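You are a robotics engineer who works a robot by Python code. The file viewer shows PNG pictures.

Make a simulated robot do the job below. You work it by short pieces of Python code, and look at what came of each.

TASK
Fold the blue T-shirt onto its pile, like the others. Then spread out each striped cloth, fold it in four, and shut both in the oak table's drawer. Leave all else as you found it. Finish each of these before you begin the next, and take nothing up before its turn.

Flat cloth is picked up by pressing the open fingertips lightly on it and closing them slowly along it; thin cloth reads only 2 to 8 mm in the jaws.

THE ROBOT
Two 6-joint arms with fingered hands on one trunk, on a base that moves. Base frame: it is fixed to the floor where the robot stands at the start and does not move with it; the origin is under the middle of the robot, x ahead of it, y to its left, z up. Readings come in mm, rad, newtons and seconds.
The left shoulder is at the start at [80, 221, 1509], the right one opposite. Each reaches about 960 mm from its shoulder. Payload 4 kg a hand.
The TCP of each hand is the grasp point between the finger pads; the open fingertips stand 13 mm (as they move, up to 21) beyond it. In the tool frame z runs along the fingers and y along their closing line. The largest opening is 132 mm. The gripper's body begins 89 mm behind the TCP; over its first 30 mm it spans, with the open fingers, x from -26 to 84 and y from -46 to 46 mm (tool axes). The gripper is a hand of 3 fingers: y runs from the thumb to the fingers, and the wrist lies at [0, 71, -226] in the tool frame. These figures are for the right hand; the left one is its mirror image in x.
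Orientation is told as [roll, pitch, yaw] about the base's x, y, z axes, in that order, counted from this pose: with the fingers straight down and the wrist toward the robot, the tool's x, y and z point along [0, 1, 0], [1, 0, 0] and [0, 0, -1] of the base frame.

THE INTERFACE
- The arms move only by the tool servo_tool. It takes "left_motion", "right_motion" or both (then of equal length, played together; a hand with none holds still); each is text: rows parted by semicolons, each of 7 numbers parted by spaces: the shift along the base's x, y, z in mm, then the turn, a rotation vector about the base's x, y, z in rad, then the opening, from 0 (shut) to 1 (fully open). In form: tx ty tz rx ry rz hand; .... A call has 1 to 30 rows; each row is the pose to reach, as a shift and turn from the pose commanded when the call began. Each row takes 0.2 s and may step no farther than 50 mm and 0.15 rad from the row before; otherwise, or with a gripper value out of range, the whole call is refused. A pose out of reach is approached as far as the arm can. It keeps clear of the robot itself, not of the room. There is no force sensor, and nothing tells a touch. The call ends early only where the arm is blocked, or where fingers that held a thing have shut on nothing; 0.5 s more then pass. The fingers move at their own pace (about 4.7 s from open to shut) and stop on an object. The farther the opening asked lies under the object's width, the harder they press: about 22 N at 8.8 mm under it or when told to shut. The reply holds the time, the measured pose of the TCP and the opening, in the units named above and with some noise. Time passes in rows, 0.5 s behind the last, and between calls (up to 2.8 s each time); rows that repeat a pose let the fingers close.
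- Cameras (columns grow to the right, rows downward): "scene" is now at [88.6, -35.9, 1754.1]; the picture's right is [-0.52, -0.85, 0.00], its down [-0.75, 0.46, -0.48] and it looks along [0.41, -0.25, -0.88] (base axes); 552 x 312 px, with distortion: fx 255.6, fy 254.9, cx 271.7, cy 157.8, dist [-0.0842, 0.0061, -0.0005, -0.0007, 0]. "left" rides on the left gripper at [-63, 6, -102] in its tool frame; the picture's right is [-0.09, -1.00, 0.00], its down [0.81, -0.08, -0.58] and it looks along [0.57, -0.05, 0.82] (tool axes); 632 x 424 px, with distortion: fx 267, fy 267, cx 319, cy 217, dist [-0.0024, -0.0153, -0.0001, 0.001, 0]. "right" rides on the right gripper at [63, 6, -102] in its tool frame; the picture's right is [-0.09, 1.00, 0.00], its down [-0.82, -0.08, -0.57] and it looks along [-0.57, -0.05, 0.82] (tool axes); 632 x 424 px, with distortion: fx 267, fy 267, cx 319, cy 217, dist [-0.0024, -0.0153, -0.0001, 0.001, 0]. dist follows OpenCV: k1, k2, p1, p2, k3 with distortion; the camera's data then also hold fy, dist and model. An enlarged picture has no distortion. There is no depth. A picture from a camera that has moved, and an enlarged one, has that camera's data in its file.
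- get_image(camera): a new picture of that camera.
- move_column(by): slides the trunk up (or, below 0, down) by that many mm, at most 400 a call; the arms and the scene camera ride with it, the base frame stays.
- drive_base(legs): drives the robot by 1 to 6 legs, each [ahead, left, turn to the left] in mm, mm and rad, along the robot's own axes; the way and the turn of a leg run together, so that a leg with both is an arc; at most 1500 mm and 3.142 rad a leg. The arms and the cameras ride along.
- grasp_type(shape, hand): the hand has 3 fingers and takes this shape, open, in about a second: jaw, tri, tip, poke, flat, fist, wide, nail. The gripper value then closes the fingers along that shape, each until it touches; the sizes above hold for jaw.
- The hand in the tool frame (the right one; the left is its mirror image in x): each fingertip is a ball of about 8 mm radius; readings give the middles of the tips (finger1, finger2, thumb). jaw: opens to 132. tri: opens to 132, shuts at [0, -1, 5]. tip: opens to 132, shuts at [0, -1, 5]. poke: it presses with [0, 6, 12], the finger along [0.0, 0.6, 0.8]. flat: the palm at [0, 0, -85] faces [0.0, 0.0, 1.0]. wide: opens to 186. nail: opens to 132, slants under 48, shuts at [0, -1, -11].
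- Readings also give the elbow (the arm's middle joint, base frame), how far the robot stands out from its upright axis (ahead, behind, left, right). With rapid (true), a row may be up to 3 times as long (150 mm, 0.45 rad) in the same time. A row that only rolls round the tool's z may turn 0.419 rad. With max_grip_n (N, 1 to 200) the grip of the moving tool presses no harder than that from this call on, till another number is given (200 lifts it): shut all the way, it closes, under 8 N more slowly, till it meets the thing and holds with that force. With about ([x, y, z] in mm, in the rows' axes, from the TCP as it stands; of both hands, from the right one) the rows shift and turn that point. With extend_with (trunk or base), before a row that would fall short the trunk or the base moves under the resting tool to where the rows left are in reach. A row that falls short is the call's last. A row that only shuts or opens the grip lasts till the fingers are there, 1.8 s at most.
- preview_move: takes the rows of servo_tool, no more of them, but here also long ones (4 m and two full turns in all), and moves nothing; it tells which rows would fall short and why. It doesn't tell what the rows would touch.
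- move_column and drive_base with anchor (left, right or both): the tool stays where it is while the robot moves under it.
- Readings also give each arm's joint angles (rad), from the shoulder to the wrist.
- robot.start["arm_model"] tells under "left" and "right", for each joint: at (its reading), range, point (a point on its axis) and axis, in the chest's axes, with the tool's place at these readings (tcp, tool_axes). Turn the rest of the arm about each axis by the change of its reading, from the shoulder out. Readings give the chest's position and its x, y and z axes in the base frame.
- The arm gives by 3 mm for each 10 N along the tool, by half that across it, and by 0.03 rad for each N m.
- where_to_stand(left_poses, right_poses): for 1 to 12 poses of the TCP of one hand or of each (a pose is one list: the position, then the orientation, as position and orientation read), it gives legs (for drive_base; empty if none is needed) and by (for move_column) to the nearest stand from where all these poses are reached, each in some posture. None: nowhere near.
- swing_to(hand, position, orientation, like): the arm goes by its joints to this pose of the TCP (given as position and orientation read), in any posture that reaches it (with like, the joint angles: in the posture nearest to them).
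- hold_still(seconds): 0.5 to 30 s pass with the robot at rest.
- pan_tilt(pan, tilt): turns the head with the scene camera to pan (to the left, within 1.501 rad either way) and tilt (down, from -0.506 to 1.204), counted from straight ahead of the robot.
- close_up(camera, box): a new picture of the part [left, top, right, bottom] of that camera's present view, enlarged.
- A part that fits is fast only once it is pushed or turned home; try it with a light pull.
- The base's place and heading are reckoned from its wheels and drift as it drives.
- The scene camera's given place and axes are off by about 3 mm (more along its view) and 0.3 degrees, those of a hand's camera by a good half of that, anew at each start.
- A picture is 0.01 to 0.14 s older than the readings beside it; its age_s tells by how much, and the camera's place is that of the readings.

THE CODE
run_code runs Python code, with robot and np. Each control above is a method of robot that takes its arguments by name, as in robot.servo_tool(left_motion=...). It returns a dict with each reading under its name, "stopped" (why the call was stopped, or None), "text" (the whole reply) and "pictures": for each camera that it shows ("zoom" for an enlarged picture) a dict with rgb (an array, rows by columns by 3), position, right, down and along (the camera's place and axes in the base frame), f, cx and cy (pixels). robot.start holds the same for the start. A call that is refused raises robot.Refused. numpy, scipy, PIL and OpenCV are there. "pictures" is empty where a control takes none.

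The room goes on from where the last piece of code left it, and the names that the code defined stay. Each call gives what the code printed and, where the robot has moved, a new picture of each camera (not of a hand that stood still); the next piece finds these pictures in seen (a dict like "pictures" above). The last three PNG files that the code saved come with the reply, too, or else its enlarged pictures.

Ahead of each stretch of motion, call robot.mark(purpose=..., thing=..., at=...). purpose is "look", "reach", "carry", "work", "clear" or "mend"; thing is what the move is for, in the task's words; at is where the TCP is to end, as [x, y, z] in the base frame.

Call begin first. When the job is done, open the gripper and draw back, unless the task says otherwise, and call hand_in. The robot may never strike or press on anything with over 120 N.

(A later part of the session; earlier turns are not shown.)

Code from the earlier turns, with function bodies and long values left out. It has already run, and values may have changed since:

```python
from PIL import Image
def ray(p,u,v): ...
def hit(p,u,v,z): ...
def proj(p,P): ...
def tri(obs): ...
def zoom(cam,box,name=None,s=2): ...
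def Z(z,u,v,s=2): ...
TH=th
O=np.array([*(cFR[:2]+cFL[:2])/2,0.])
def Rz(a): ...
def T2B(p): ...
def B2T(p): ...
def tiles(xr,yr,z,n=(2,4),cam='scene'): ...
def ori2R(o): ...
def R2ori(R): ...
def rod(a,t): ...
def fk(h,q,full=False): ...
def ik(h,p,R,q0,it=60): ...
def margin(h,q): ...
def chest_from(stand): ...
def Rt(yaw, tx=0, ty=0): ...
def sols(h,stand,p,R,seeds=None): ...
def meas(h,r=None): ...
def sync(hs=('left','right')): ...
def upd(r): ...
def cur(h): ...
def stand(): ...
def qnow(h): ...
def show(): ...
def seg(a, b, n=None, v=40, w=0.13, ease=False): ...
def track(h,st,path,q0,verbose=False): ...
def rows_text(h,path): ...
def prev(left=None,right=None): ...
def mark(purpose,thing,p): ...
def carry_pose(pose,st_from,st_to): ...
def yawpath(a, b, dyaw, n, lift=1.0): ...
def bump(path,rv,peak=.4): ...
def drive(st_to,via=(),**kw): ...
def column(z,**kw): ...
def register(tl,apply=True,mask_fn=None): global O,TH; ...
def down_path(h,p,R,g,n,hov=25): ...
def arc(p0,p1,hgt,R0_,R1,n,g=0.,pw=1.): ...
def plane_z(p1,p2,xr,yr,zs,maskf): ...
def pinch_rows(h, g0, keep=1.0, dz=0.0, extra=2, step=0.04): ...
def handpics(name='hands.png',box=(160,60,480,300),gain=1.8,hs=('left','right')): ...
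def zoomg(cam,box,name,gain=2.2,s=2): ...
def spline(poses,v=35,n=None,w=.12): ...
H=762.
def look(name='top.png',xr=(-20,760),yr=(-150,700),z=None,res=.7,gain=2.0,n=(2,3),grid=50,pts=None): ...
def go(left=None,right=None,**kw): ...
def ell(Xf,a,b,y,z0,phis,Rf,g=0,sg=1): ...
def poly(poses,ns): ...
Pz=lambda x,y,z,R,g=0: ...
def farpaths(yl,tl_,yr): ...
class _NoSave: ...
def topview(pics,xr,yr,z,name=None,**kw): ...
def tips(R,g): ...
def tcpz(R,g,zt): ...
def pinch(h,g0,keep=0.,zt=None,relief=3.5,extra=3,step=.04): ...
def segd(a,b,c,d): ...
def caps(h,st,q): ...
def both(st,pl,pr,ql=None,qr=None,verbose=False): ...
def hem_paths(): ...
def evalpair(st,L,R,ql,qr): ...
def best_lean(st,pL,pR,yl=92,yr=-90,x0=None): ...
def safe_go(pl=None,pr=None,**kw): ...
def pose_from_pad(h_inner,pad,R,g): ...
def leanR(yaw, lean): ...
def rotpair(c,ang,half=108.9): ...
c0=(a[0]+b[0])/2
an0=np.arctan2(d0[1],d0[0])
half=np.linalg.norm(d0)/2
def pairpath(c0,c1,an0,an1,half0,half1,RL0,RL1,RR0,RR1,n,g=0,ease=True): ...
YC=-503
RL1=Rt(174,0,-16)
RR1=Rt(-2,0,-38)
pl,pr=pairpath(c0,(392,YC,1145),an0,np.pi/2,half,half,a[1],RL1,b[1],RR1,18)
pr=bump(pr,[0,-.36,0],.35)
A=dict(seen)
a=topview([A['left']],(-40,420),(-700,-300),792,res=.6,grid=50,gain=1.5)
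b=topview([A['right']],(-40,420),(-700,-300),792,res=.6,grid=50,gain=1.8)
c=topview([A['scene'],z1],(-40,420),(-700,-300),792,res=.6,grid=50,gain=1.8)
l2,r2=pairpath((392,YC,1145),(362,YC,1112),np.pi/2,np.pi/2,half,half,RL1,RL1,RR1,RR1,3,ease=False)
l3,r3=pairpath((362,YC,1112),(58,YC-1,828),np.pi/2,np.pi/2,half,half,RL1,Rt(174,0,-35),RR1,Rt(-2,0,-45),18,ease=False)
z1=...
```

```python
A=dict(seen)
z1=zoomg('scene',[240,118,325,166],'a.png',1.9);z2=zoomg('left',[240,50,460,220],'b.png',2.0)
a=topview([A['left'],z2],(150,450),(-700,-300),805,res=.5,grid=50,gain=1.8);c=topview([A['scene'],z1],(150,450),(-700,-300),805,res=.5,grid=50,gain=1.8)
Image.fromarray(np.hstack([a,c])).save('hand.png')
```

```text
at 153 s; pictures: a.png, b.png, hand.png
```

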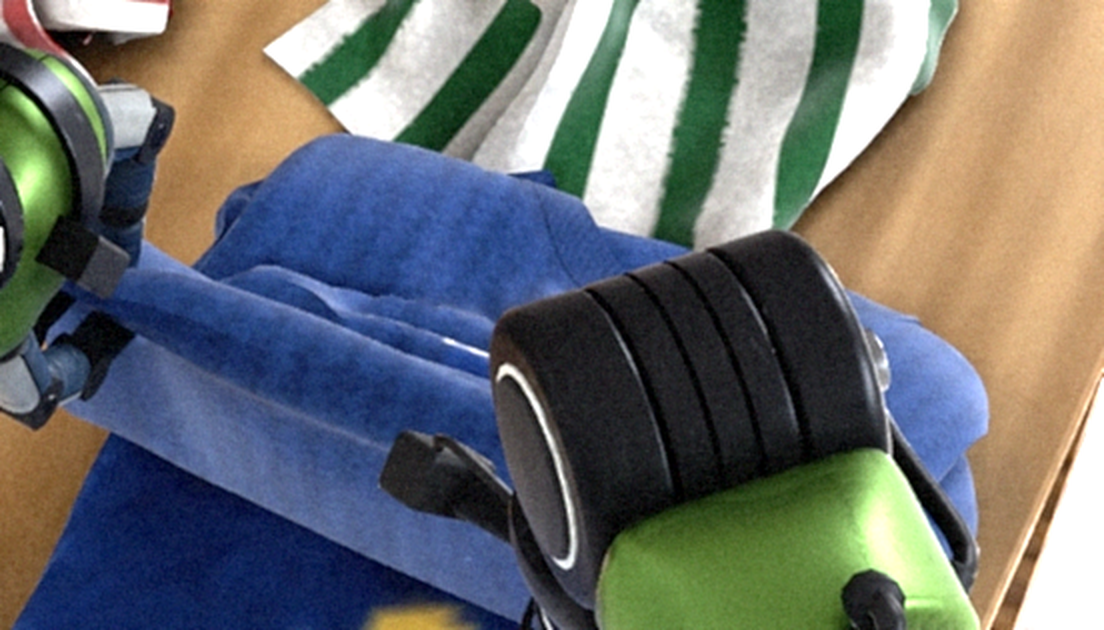

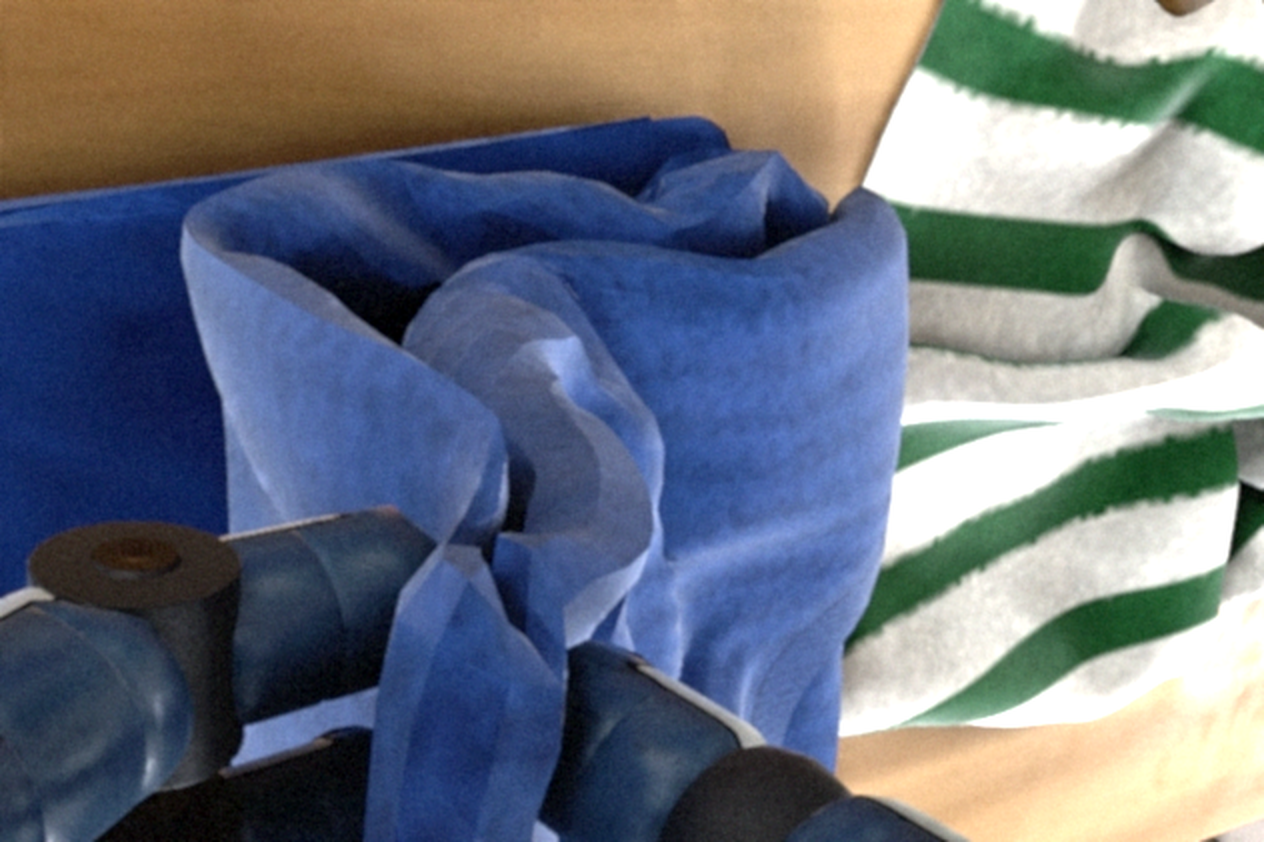

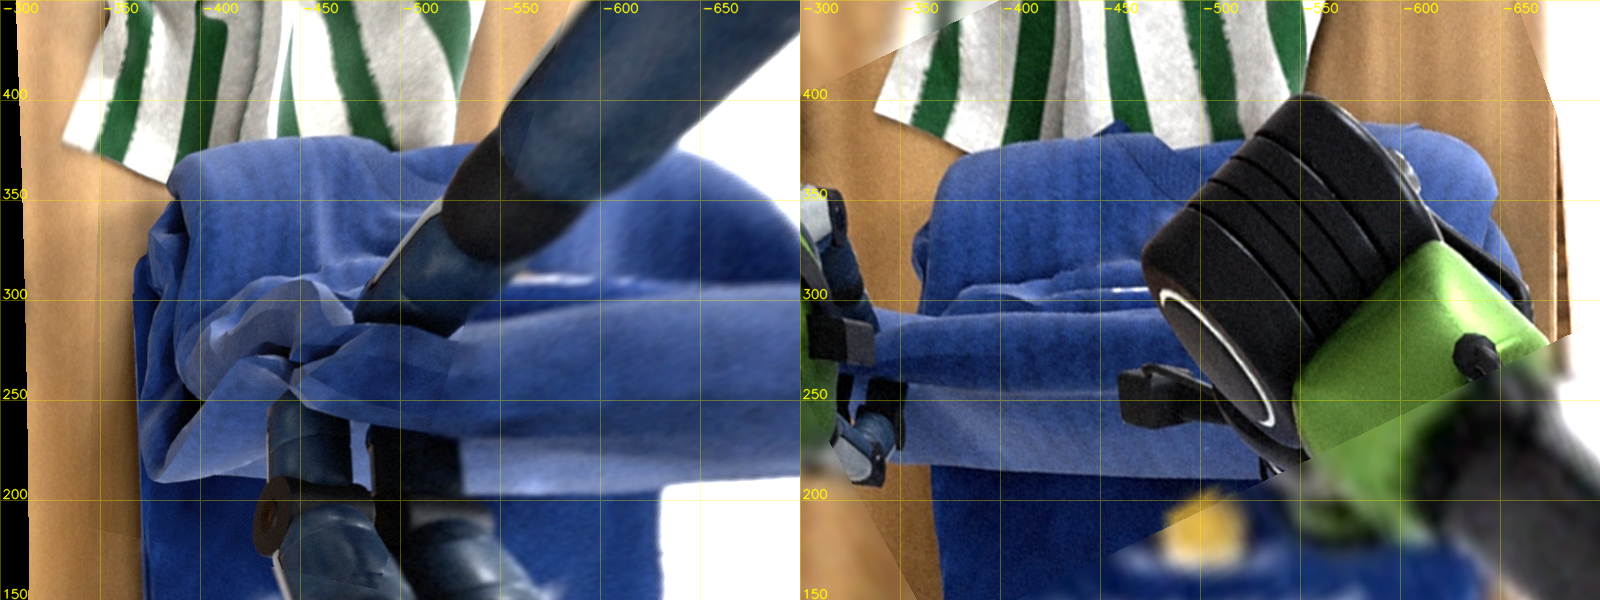

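```python
mark('carry','blue T-shirt',l3[-1][0])
if safe_go(l3[10:],r3[10:]) is not None:
    show();A=dict(seen);z1=zoomg('scene',[215,110,345,220],'a.png',1.8)
    a=topview([A['left']],(-40,450),(-700,-300),808,res=.6,grid=50,gain=1.8);c=topview([A['scene'],z1],(-40,450),(-700,-300),808,res=.6,grid=50,gain=1.8)
    Image.fromarray(np.hstack([a,c])).save('hand2.png')
```

```text
left meas [  57.8 -395.3  828.2] cmd [  58.  -393.8  828. ] z [ 0.57 -0.   -0.82] yaw 173 w 12.6 q [ 0.12  0.01  0.95  2.   -0.62  0.82] tips [[-12.3, 11.4, 4.0], [11.9, 12.5, 3.7], [0.6, -10.1, 1.7]]
right meas [  57.4 -615.   828.8] cmd [  58.  -614.2  828. ] z [ 0.71  0.   -0.71] yaw -3 w 14.1 q [-0.69  0.07  1.11 -0.07 -1.12  1.15] tips [[11.7, 11.2, 3.1], [-12.0, 12.4, 3.5], [-0.1, -10.4, 1.2]]
stand [-379.48 -768.54    0.39 1575.  ] t 156.3
at 156 s; pictures: scene, right, left, a.png, hand2.png
```

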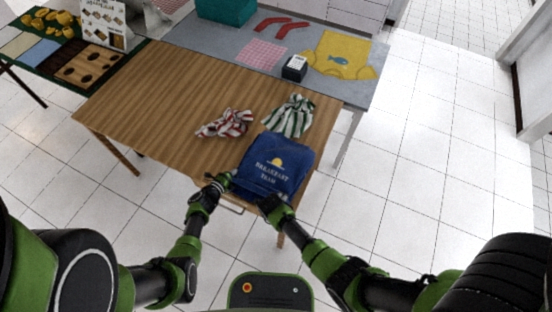

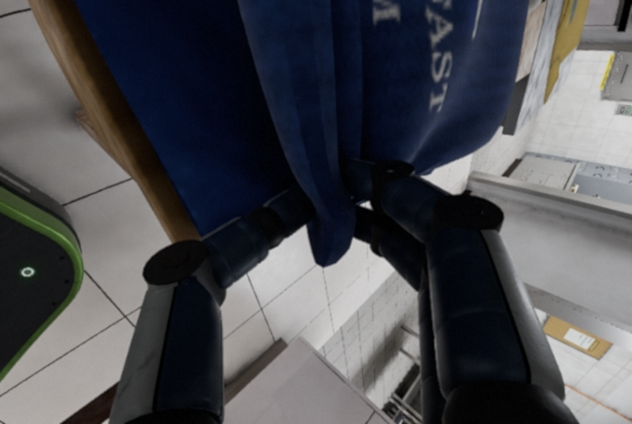

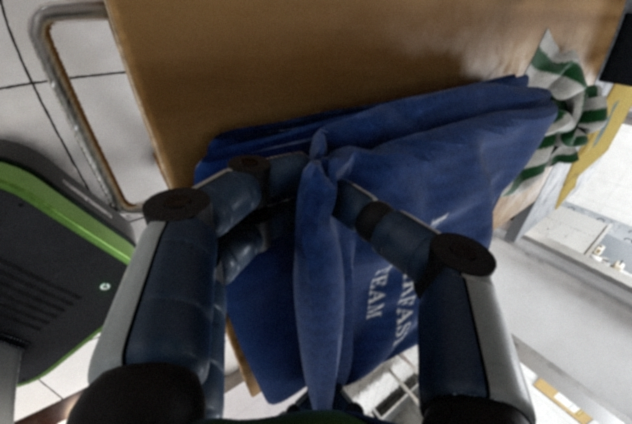

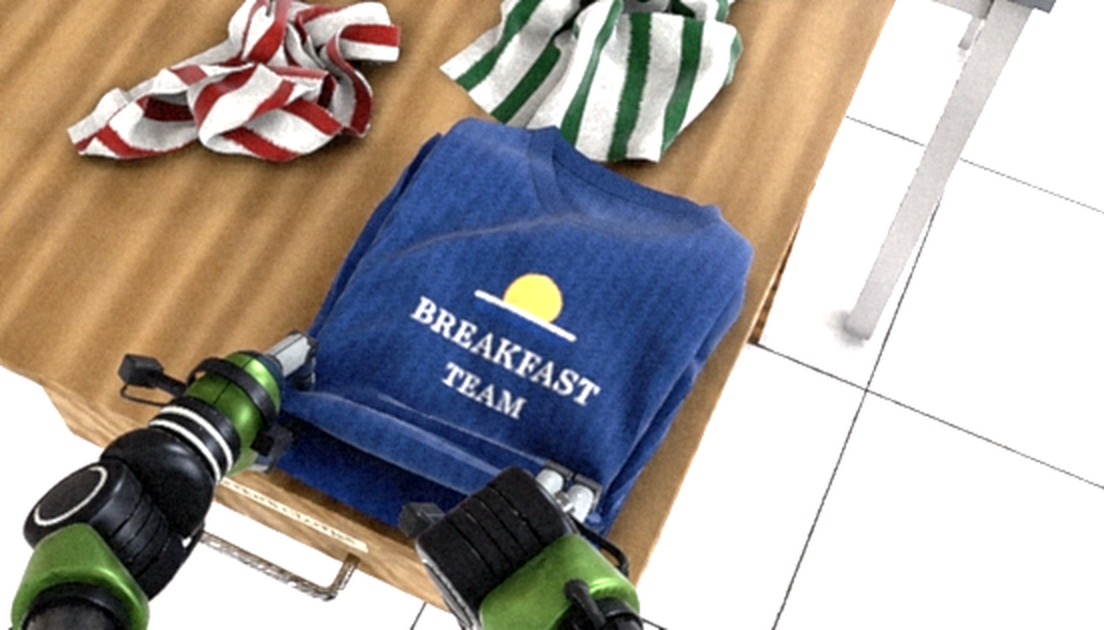

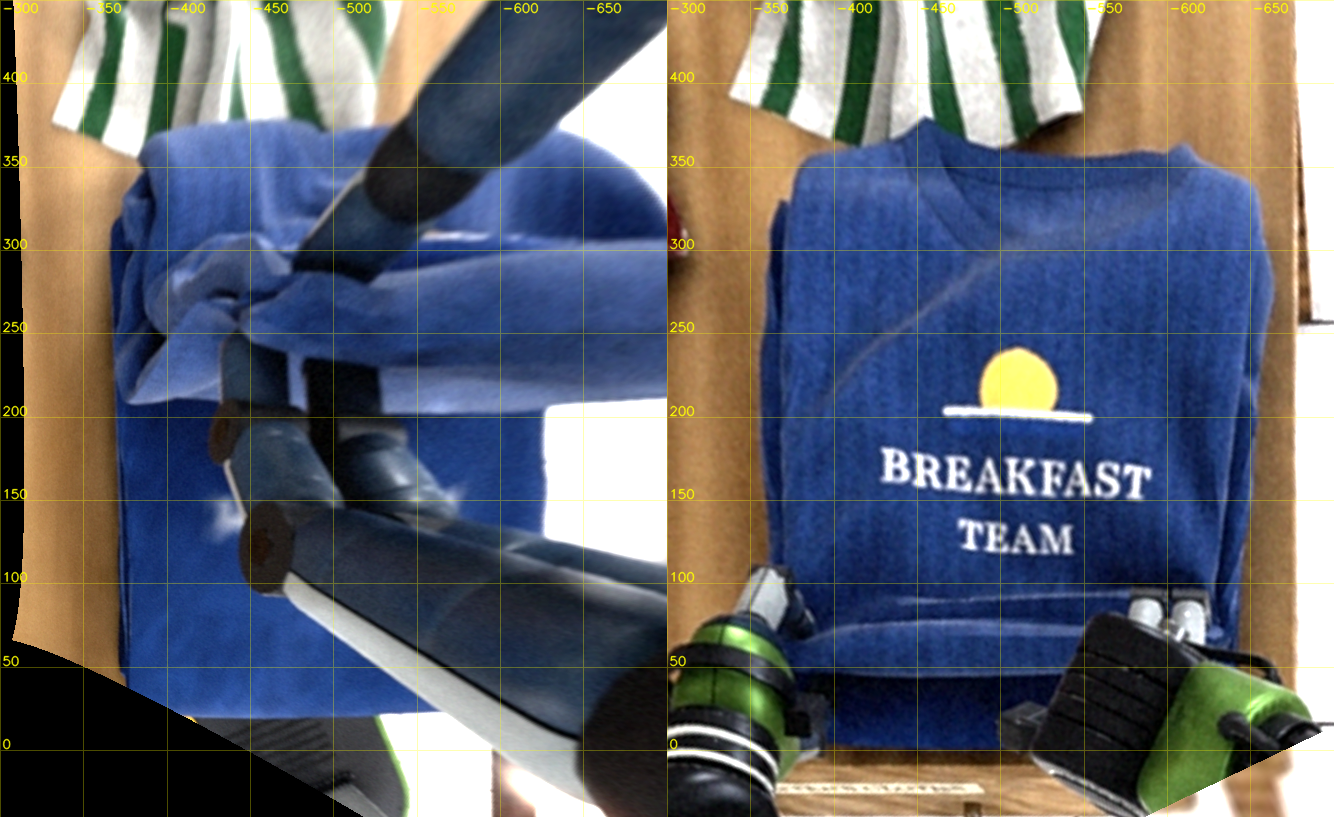

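```python
RL2=Rt(174,0,-40);RR2=Rt(-2,0,-50)
l4,r4=pairpath((58,YC-1,828),(38,YC-1,820),np.pi/2,np.pi/2,half,half+2,cur('left')[1],RL2,cur('right')[1],RR2,4,ease=False)
def open_fixed(pose,pad,g0,g1,n):
    p,R,_=pose; s=-1 if pad=='fingers' else 1
    return [(p+s*R[:,1]*66*(g1-g0)*i/n,R,g0+(g1-g0)*i/n) for i in range(1,n+1)]
ol=open_fixed(l4[-1],'fingers',.08,.36,7);or_=open_fixed(r4[-1],'thumb',.08,.36,7)
bl=spline([ol[-1],(ol[-1][0]+[-50,0,2],RL2,.36),(ol[-1][0]+[-90,10,25],Rt(170,0,-30),.36)],n=6)
br=spline([or_[-1],(or_[-1][0]+[-50,0,2],RR2,.36),(or_[-1][0]+[-90,-10,25],Rt(-8,0,-42),.36)],n=6)
both(stand(),l4+ol+bl,r4+or_+br,qnow('left'),qnow('right'))
mark('carry','blue T-shirt',l4[-1][0]);safe_go(l4,r4)
mark('clear','blue T-shirt',bl[-1][0]);safe_go(ol+bl,or_+br);show()
def pic(c): return robot.get_image(camera=c)['pictures'][c]
z1=zoomg('scene',[215,110,345,220],'a.png',1.8)
c=topview([pic('scene'),z1],(-40,450),(-700,-300),812,'hand2.png',res=.6,grid=50,gain=1.8)
```

```text
left err 0.0 margin [1.53 0.93 0.81 0.71 1.22 1.82] |q6|min 0.66 dq 0.17 elbow z 1198 elbow |y| behind None
   right err 0.0 margin [0.96 1.04 1.03 2.69 0.79 1.59] |q6|min 1.04 dq 0.09 elbow z 1199 elbow |y| behind None
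   clear 85 at 0 of 17
left meas [ -38.6 -385.8  857.2] cmd [ -37.9 -383.8  856.8] z [ 0.5   0.   -0.87] yaw 168 w 46.6 q [ 0.33 -0.23  1.35  1.51 -0.78  1.19] tips [[-11.8, 30.6, 5.1], [12.5, 32.4, 4.7], [-0.7, -33.1, 4.3]]
right meas [ -40.9 -628.   860.1] cmd [ -40.1 -626.8  859.1] z [ 0.67 -0.   -0.74] yaw -11 w 46.2 q [-0.91 -0.12  1.43 -0.02 -1.22  1.42] tips [[11.7, 31.6, 4.6], [-12.0, 31.6, 4.8], [0.7, -33.8, 3.7]]
stand [-380.63 -769.18    0.39 1574.9 ] t 160.9
at 161 s; pictures: scene, right, left, a.png, hand2.png
```

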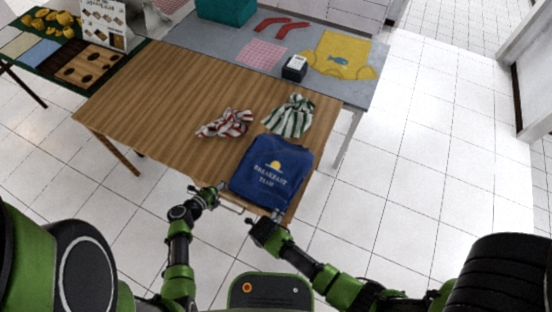

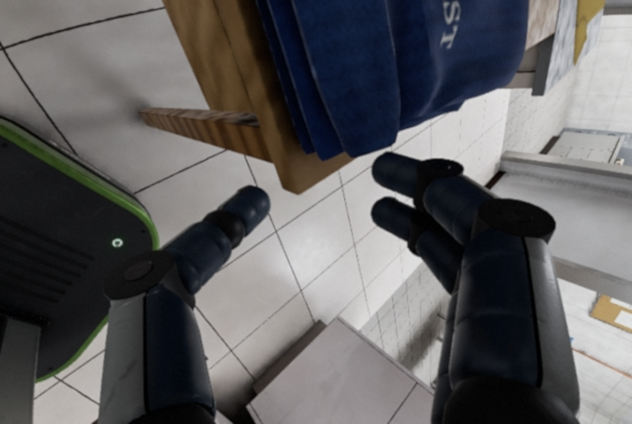

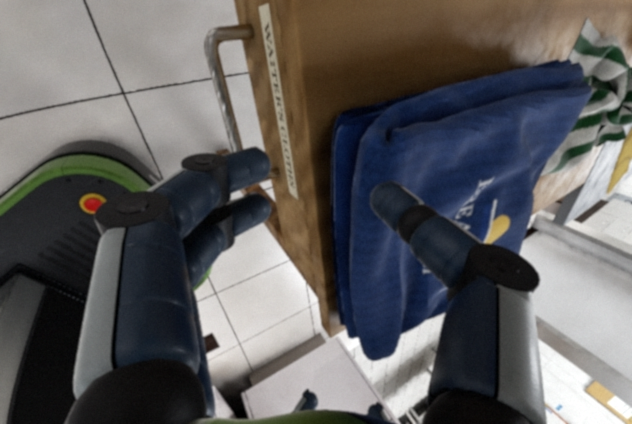

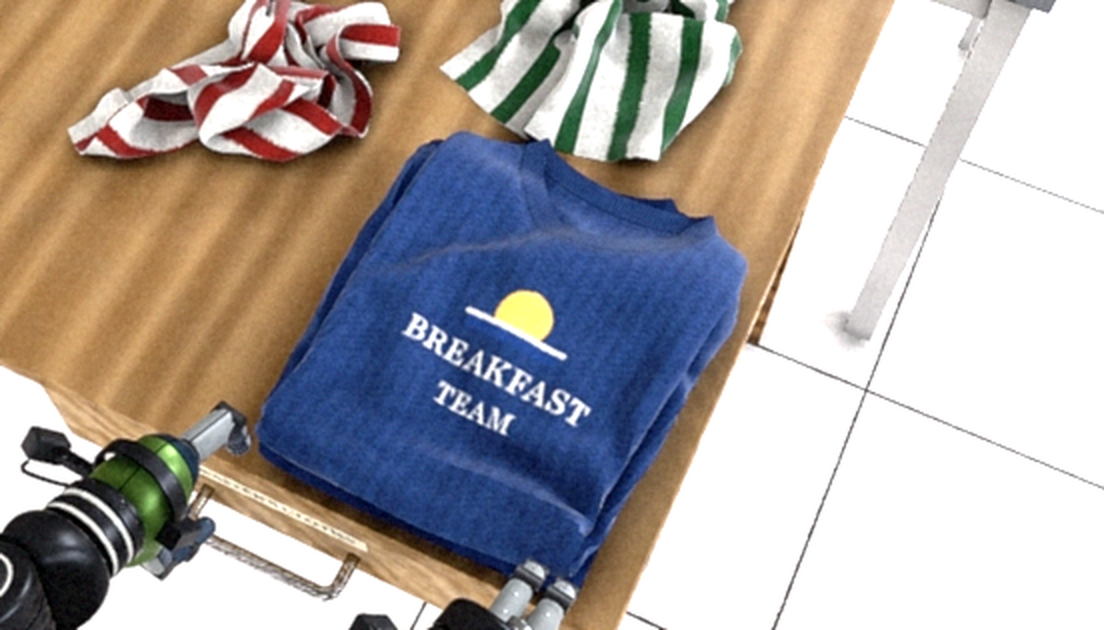

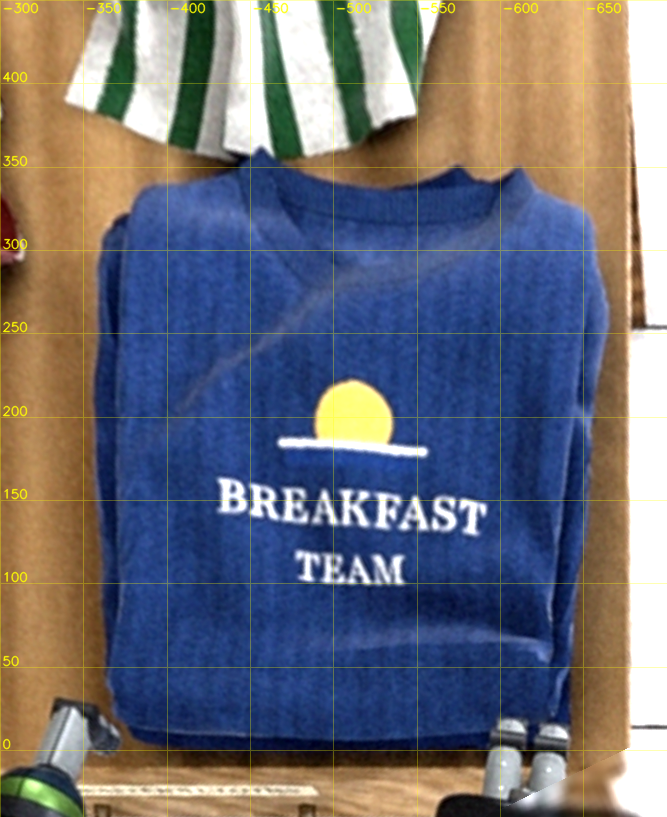

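```python
A=dict(seen)
zl=zoomg('left',[320,40,620,370],'b.png',1.8)
print(B2T(tri([Z(z1,468,310),(A['left'],496,200)])[0]),tri([Z(z1,468,310),(A['left'],496,200)])[1])
zr_=zoomg('scene',[190,95,262,145],'a.png',1.2);zg_=zoomg('scene',[252,86,324,142],'c.png',1.2)
RED0=zr_;GRN0=zg_
```

```text
[ 172.33 -475.83  833.54] [np.float64(1.6938585799367725), np.float64(1.693858579936644)]
at 161 s; pictures: b.png, a.png, c.png
```

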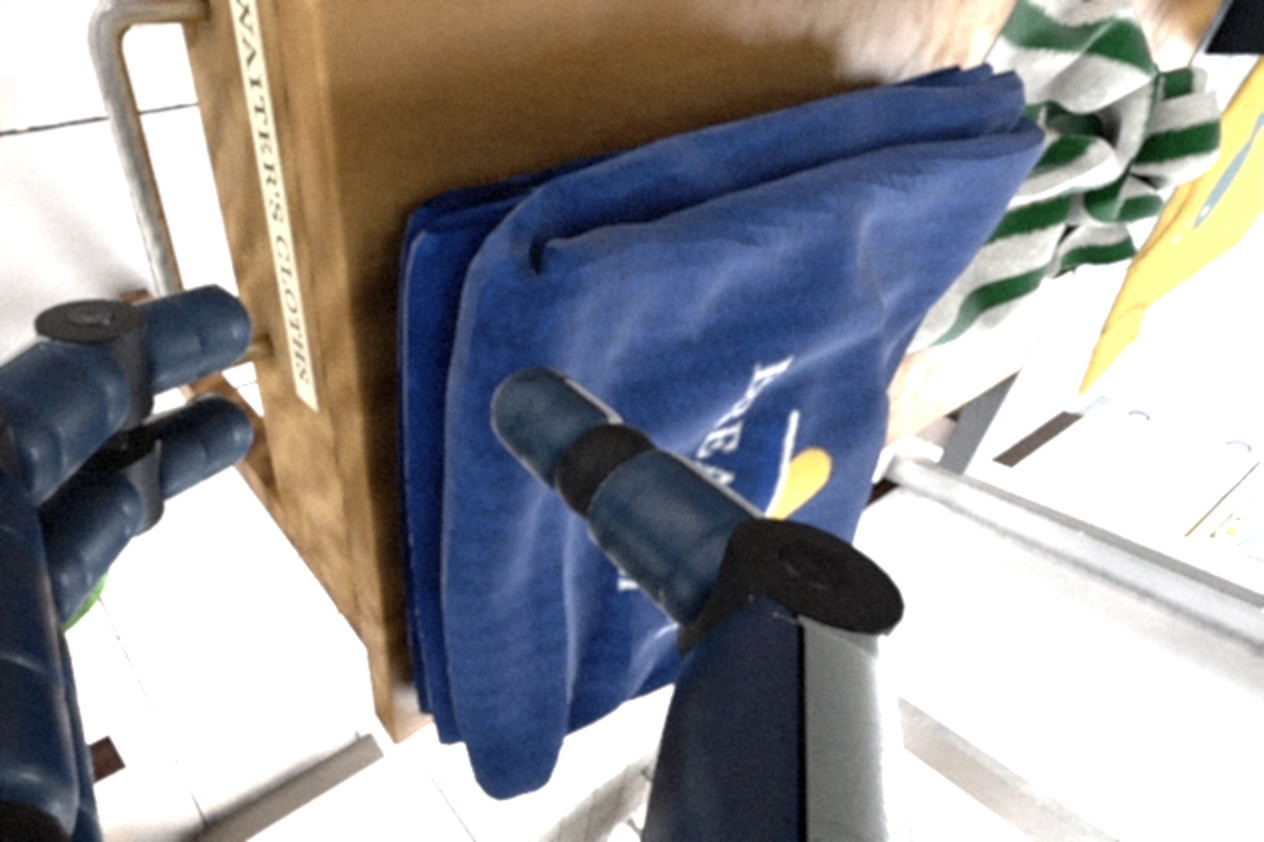

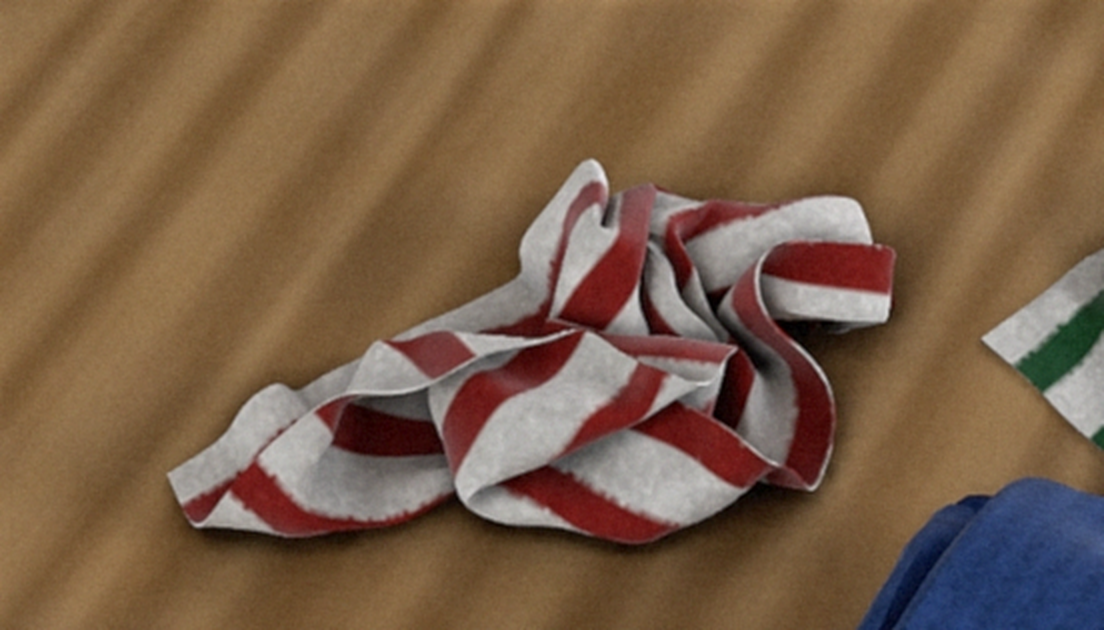

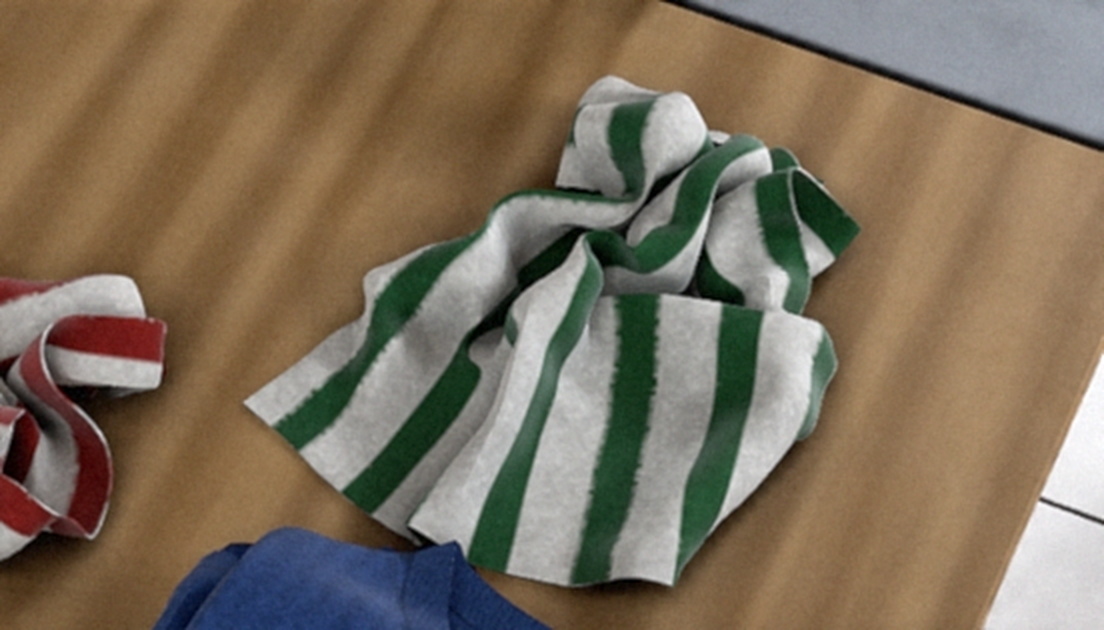

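```python
PILE_Z=zoom('scene',[222,125,322,215])
s0=stand(); st2=(-230,-60,0,1430)
tl_=carry_pose(Pz(130,230,930,Rt(135,0,-5),.36),st2,s0); tr_=carry_pose(Pz(130,-350,930,Rt(-135,0,-5),.36),st2,s0)
pl=seg(cur('left'),tl_,16);pr=seg(cur('right'),tr_,16);pr=bump(pr,Rz(.39)@[0,-.15,0],.5)
both(s0,pl,pr,qnow('left'),qnow('right'))
mark('reach','red striped cloth',(130,230,930))
if safe_go(pl,pr) is not None:
    drive(st2,via=[(-370,-400,.1)]);column(1430);upd(robot.pan_tilt(pan=-.1,tilt=1.1));show()
    tl=tiles((-50,760),(-700,720),H,(3,4)); register(tl,False)
    _=topview(tl,(-100,780),(-720,500),H,'top.png',res=.8,gain=1.5,grid=50)
```

```text
left err 0.0 margin [1.36 0.78 0.29 1.45 0.4  1.02] |q6|min 0.8 dq 0.09 elbow z 1202 elbow |y| behind None
   right err 0.0 margin [1.   0.65 0.29 2.15 0.39 1.03] |q6|min 1.08 dq 0.12 elbow z 1199 elbow |y| behind 191
   clear 126 at 0 of 16
legs [[101.069, 357.345, -0.295], [156.883, 332.717, -0.1]]
left meas [139.4 227.8 930.4] cmd [139.9 227.9 931.2] z [ 0.09  0.   -1.  ] yaw 135 w 46.6 q [ 0.51 -0.35  2.28  0.71 -1.61  1.97] tips [[-11.8, 30.6, 5.1], [12.5, 32.4, 4.7], [-0.7, -33.1, 4.3]]
right meas [ 137.2 -351.9  930.8] cmd [ 137.5 -351.9  932. ] z [ 0.09 -0.   -1.  ] yaw -135 w 46.2 q [ 0.52 -0.35  2.28  0.71 -1.61  1.97] tips [[11.7, 31.6, 4.6], [-12.0, 31.6, 4.8], [0.7, -33.8, 3.7]]
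stand [-221.29  -59.53   -0.   1430.2 ] t 172.9
reg [15.9934, -3.4103, -0.0086] 159 59 47 med [np.float64(0.0), np.float64(1.3), np.float64(-0.6)] 0.54
at 173 s; pictures: scene, right, left, top.png
```

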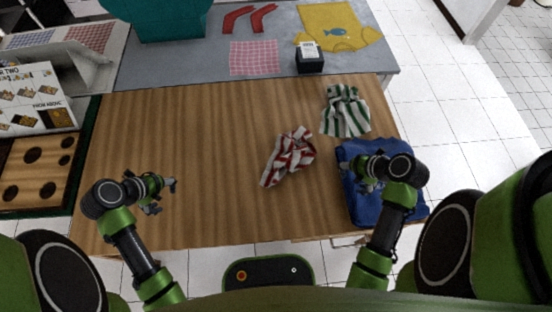

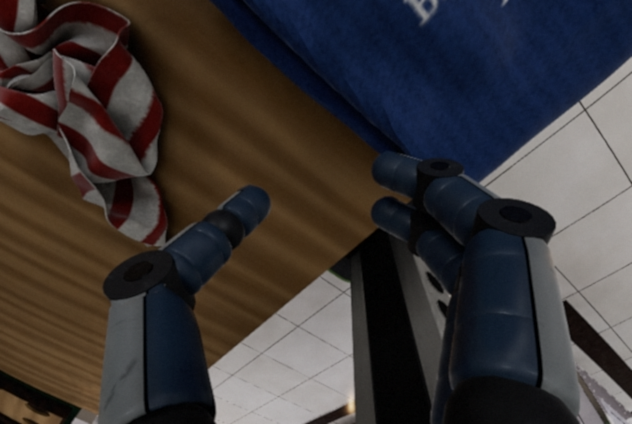

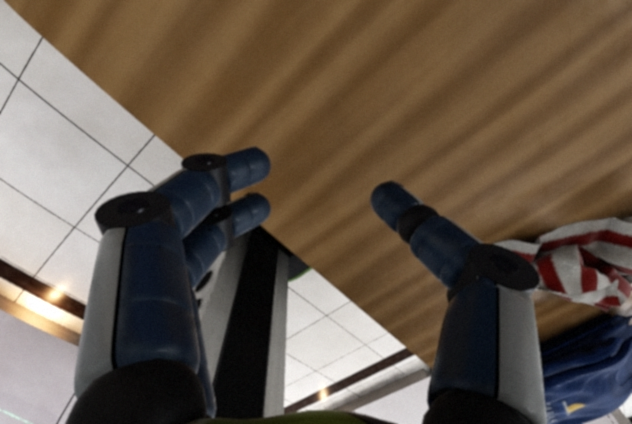

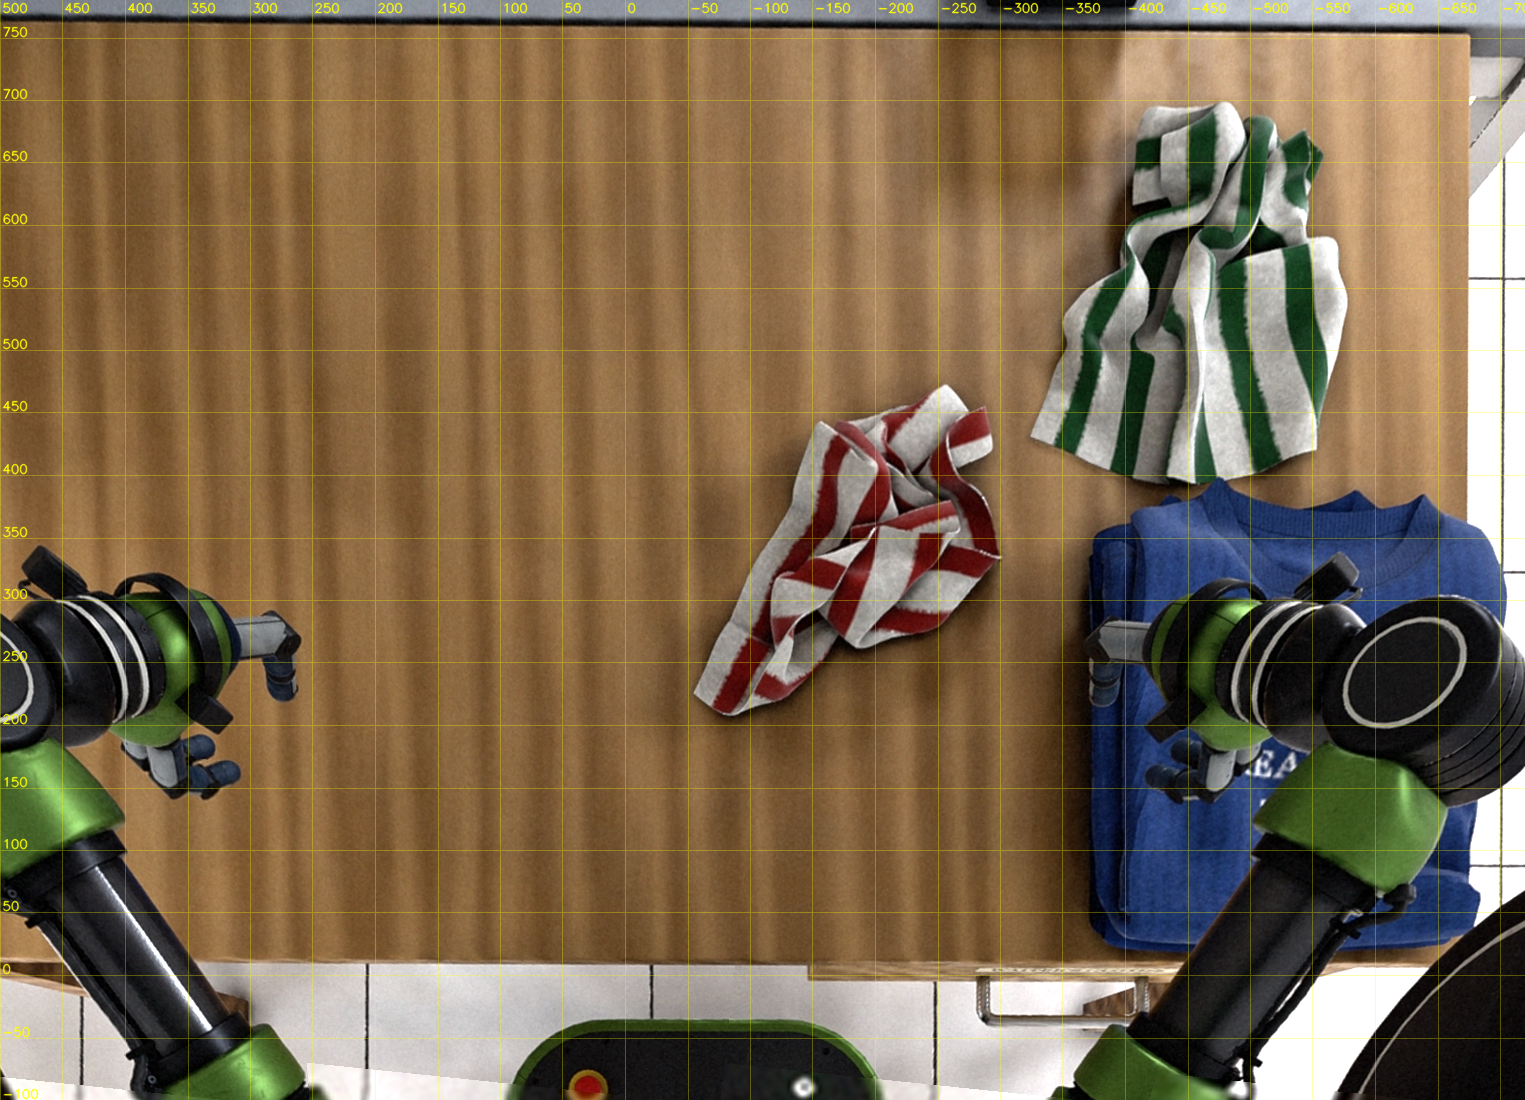

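```python
def pic_toT(p,corr=(0,0,0)):
    Rc=Rz(-corr[2]); q=dict(p); q['position']=Rc@(B2T(p['position'])-[corr[0],corr[1],0])
    for k in('right','down','along'): q[k]=Rc@Rz(-TH)@np.array(p[k])
    return q
def pic_fromT(p):
    q=dict(p); q['position']=T2B(p['position'])
    for k in('right','down','along'): q[k]=Rz(TH)@p[k]
    return q
OLD={k:pic_toT(v,(6.1-4,0.4,-.0023)) for k,v in dict(red=RED0,grn=GRN0,pile=PILE_Z).items()}
def shift_frame(dx,dy,da):
    global O,TH
    O=T2B([dx,dy,0]); TH+=da
shift_frame(15.99-4,-3.4,-.0086); show()
zr=zoomg('scene',[238,120,338,192],'a.png',1.5)
zl=zoomg('left',[470,200,632,424],'b.png',1.8)
zrr=zoomg('right',[0,0,260,260],'c.png',1.8)
```

```text
left meas [125.5 232.3 930.4] cmd [125.9 232.4 931.2] z [ 0.09  0.   -1.  ] yaw 135 w 46.6 q [ 0.51 -0.35  2.28  0.71 -1.61  1.97] tips [[-11.8, 30.6, 5.1], [12.5, 32.4, 4.7], [-0.7, -33.1, 4.3]]
right meas [ 128.2 -347.4  930.8] cmd [ 128.5 -347.4  932. ] z [ 0.09 -0.   -1.  ] yaw -135 w 46.2 q [ 0.52 -0.35  2.28  0.71 -1.61  1.97] tips [[11.7, 31.6, 4.6], [-12.0, 31.6, 4.8], [0.7, -33.8, 3.7]]
stand [-232.78  -58.13    0.   1430.2 ] t 172.9
at 173 s; pictures: a.png, b.png, c.png
```

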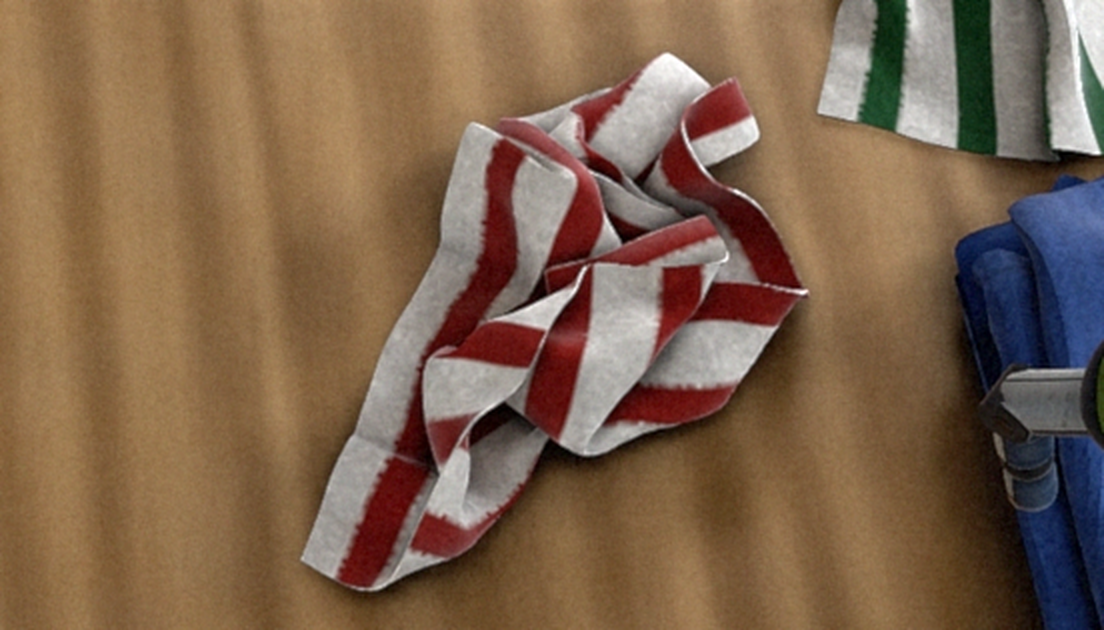

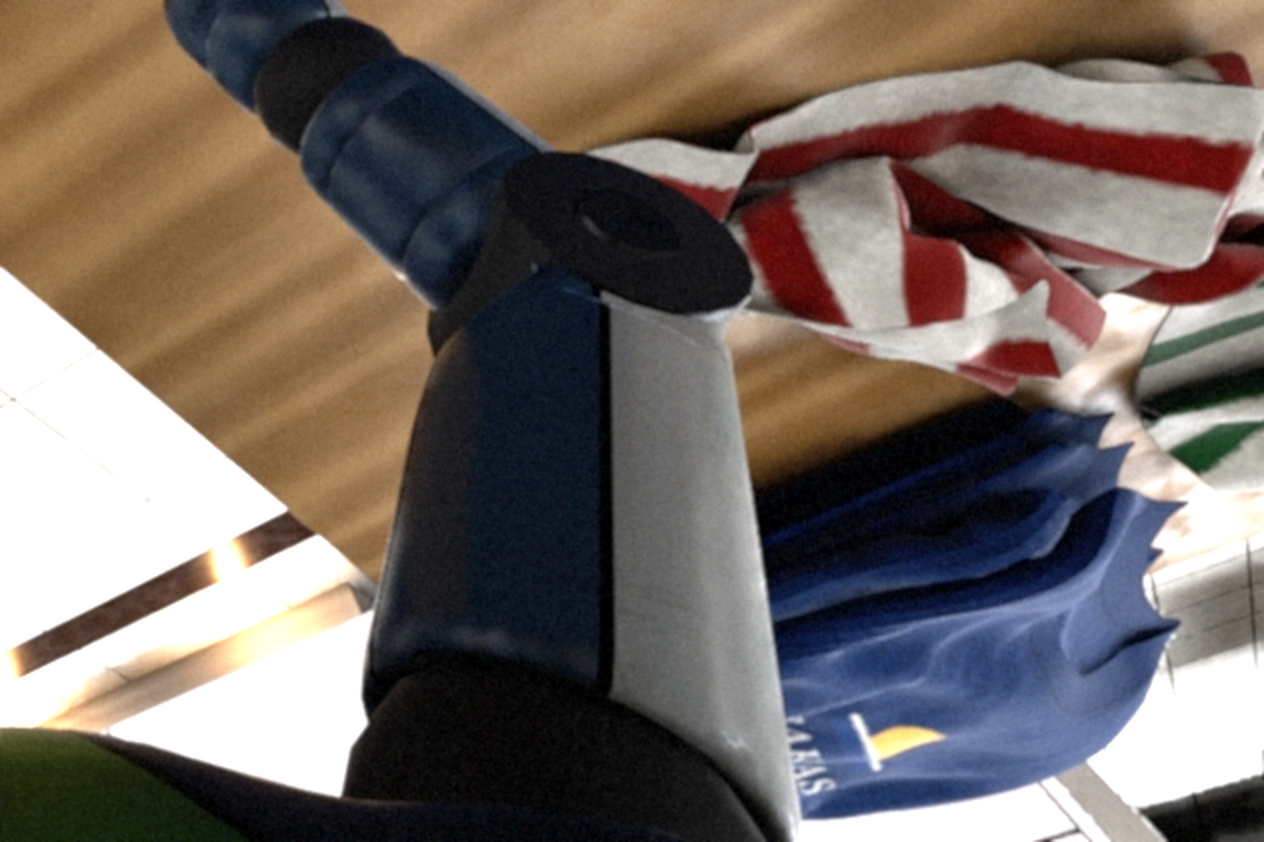

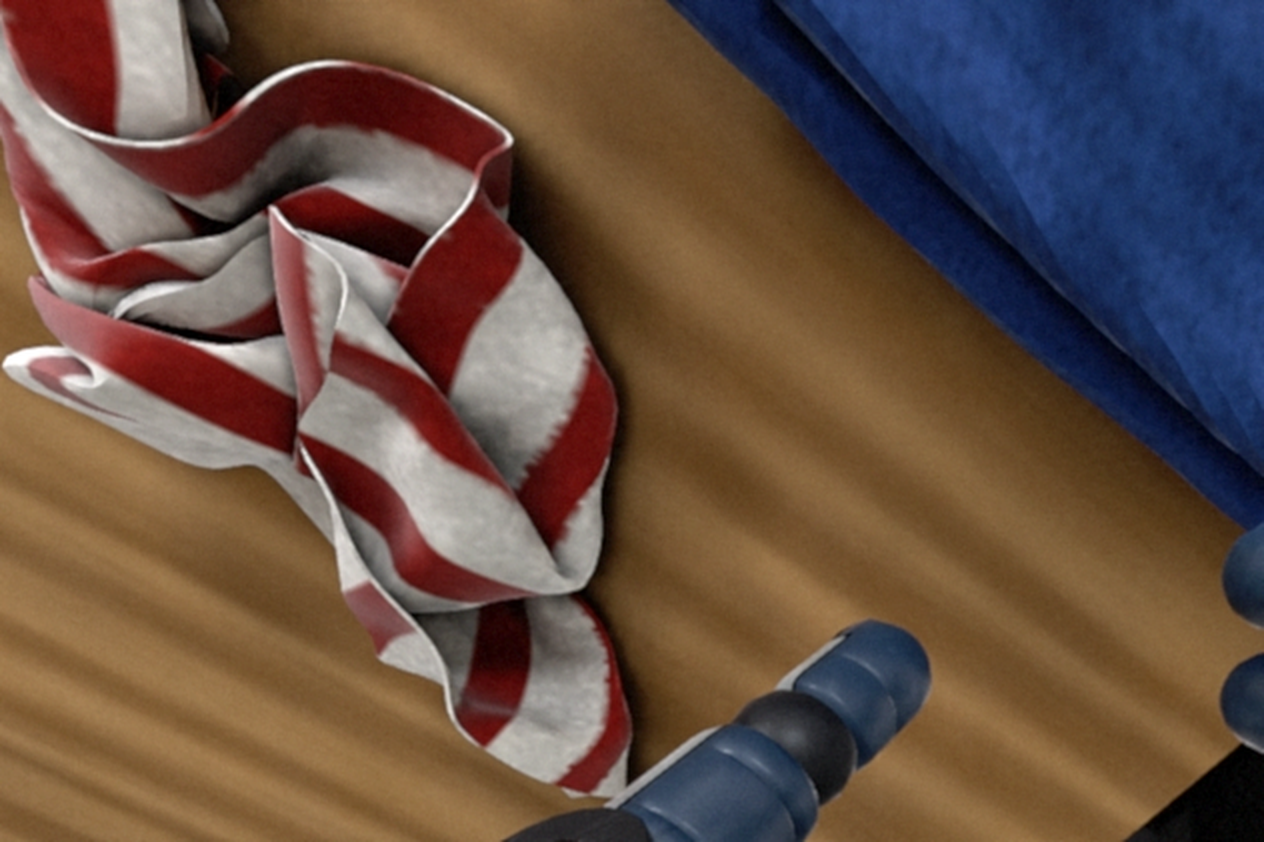

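```python
ro=pic_fromT(OLD['red']);po=pic_fromT(OLD['pile'])
def T3(*obs):
    X,e=tri(list(obs)); return B2T(X).round(1),np.round(e,1)
print('A',T3(Z(zr,302,560),Z(ro,167,473)))
print('A2',T3(Z(zr,375,592),Z(ro,197,527)))
print('Akink',T3(Z(zr,352,436),Z(ro,275,383)))
print('B',T3(Z(zr,710,217),Z(zrr,272,207)),T3(Z(zr,710,217),Z(ro,738,348)))
print('B hem',T3(Z(zr,728,258),Z(zrr,346,285)),T3(Z(zr,728,258),Z(ro,712,383)))
print('B side',T3(Z(zr,588,266),Z(zrr,300,440)),T3(Z(zr,588,266),Z(ro,583,331)))
print('C',T3(Z(zr,735,79),Z(ro,893,248)))
print('side kink',T3(Z(zr,807,292),Z(zrr,512,137)))
im=Image.fromarray(np.clip(po['rgb']*1.8,0,255).astype(np.uint8));im.resize((im.width*2,im.height*2),Image.LANCZOS).save('a.png')
zp=zoomg('scene',[330,130,440,235],'b.png',1.8)
```

```text
A (array([214.7, -50.1, 761.6]), array([0.8, 0.8]))
A2 (array([194.2, -80.7, 768.7]), array([0.8, 0.8]))
Akink (array([262.9, -76.6, 780.8]), array([0.2, 0.2]))
B (array([ 347.8, -248. ,  797.4]), array([1.2, 1.2])) (array([ 348.3, -248. ,  800.2]), array([0.6, 0.6]))
B hem (array([ 317.9, -249.8,  811.1]), array([1.8, 1.8])) (array([ 322.7, -251.1,  808.3]), array([1.2, 1.2]))
B side (array([ 323.9, -188.3,  803.9]), array([1.5, 1.5])) (array([ 326.5, -188.8,  803.5]), array([0.6, 0.6]))
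C (array([ 430.3, -274.6,  786.9]), array([0.9, 0.9]))
side kink (array([ 322.6, -294.6,  760.4]), array([2.5, 2.5]))
at 173 s; pictures: a.png, b.png
```

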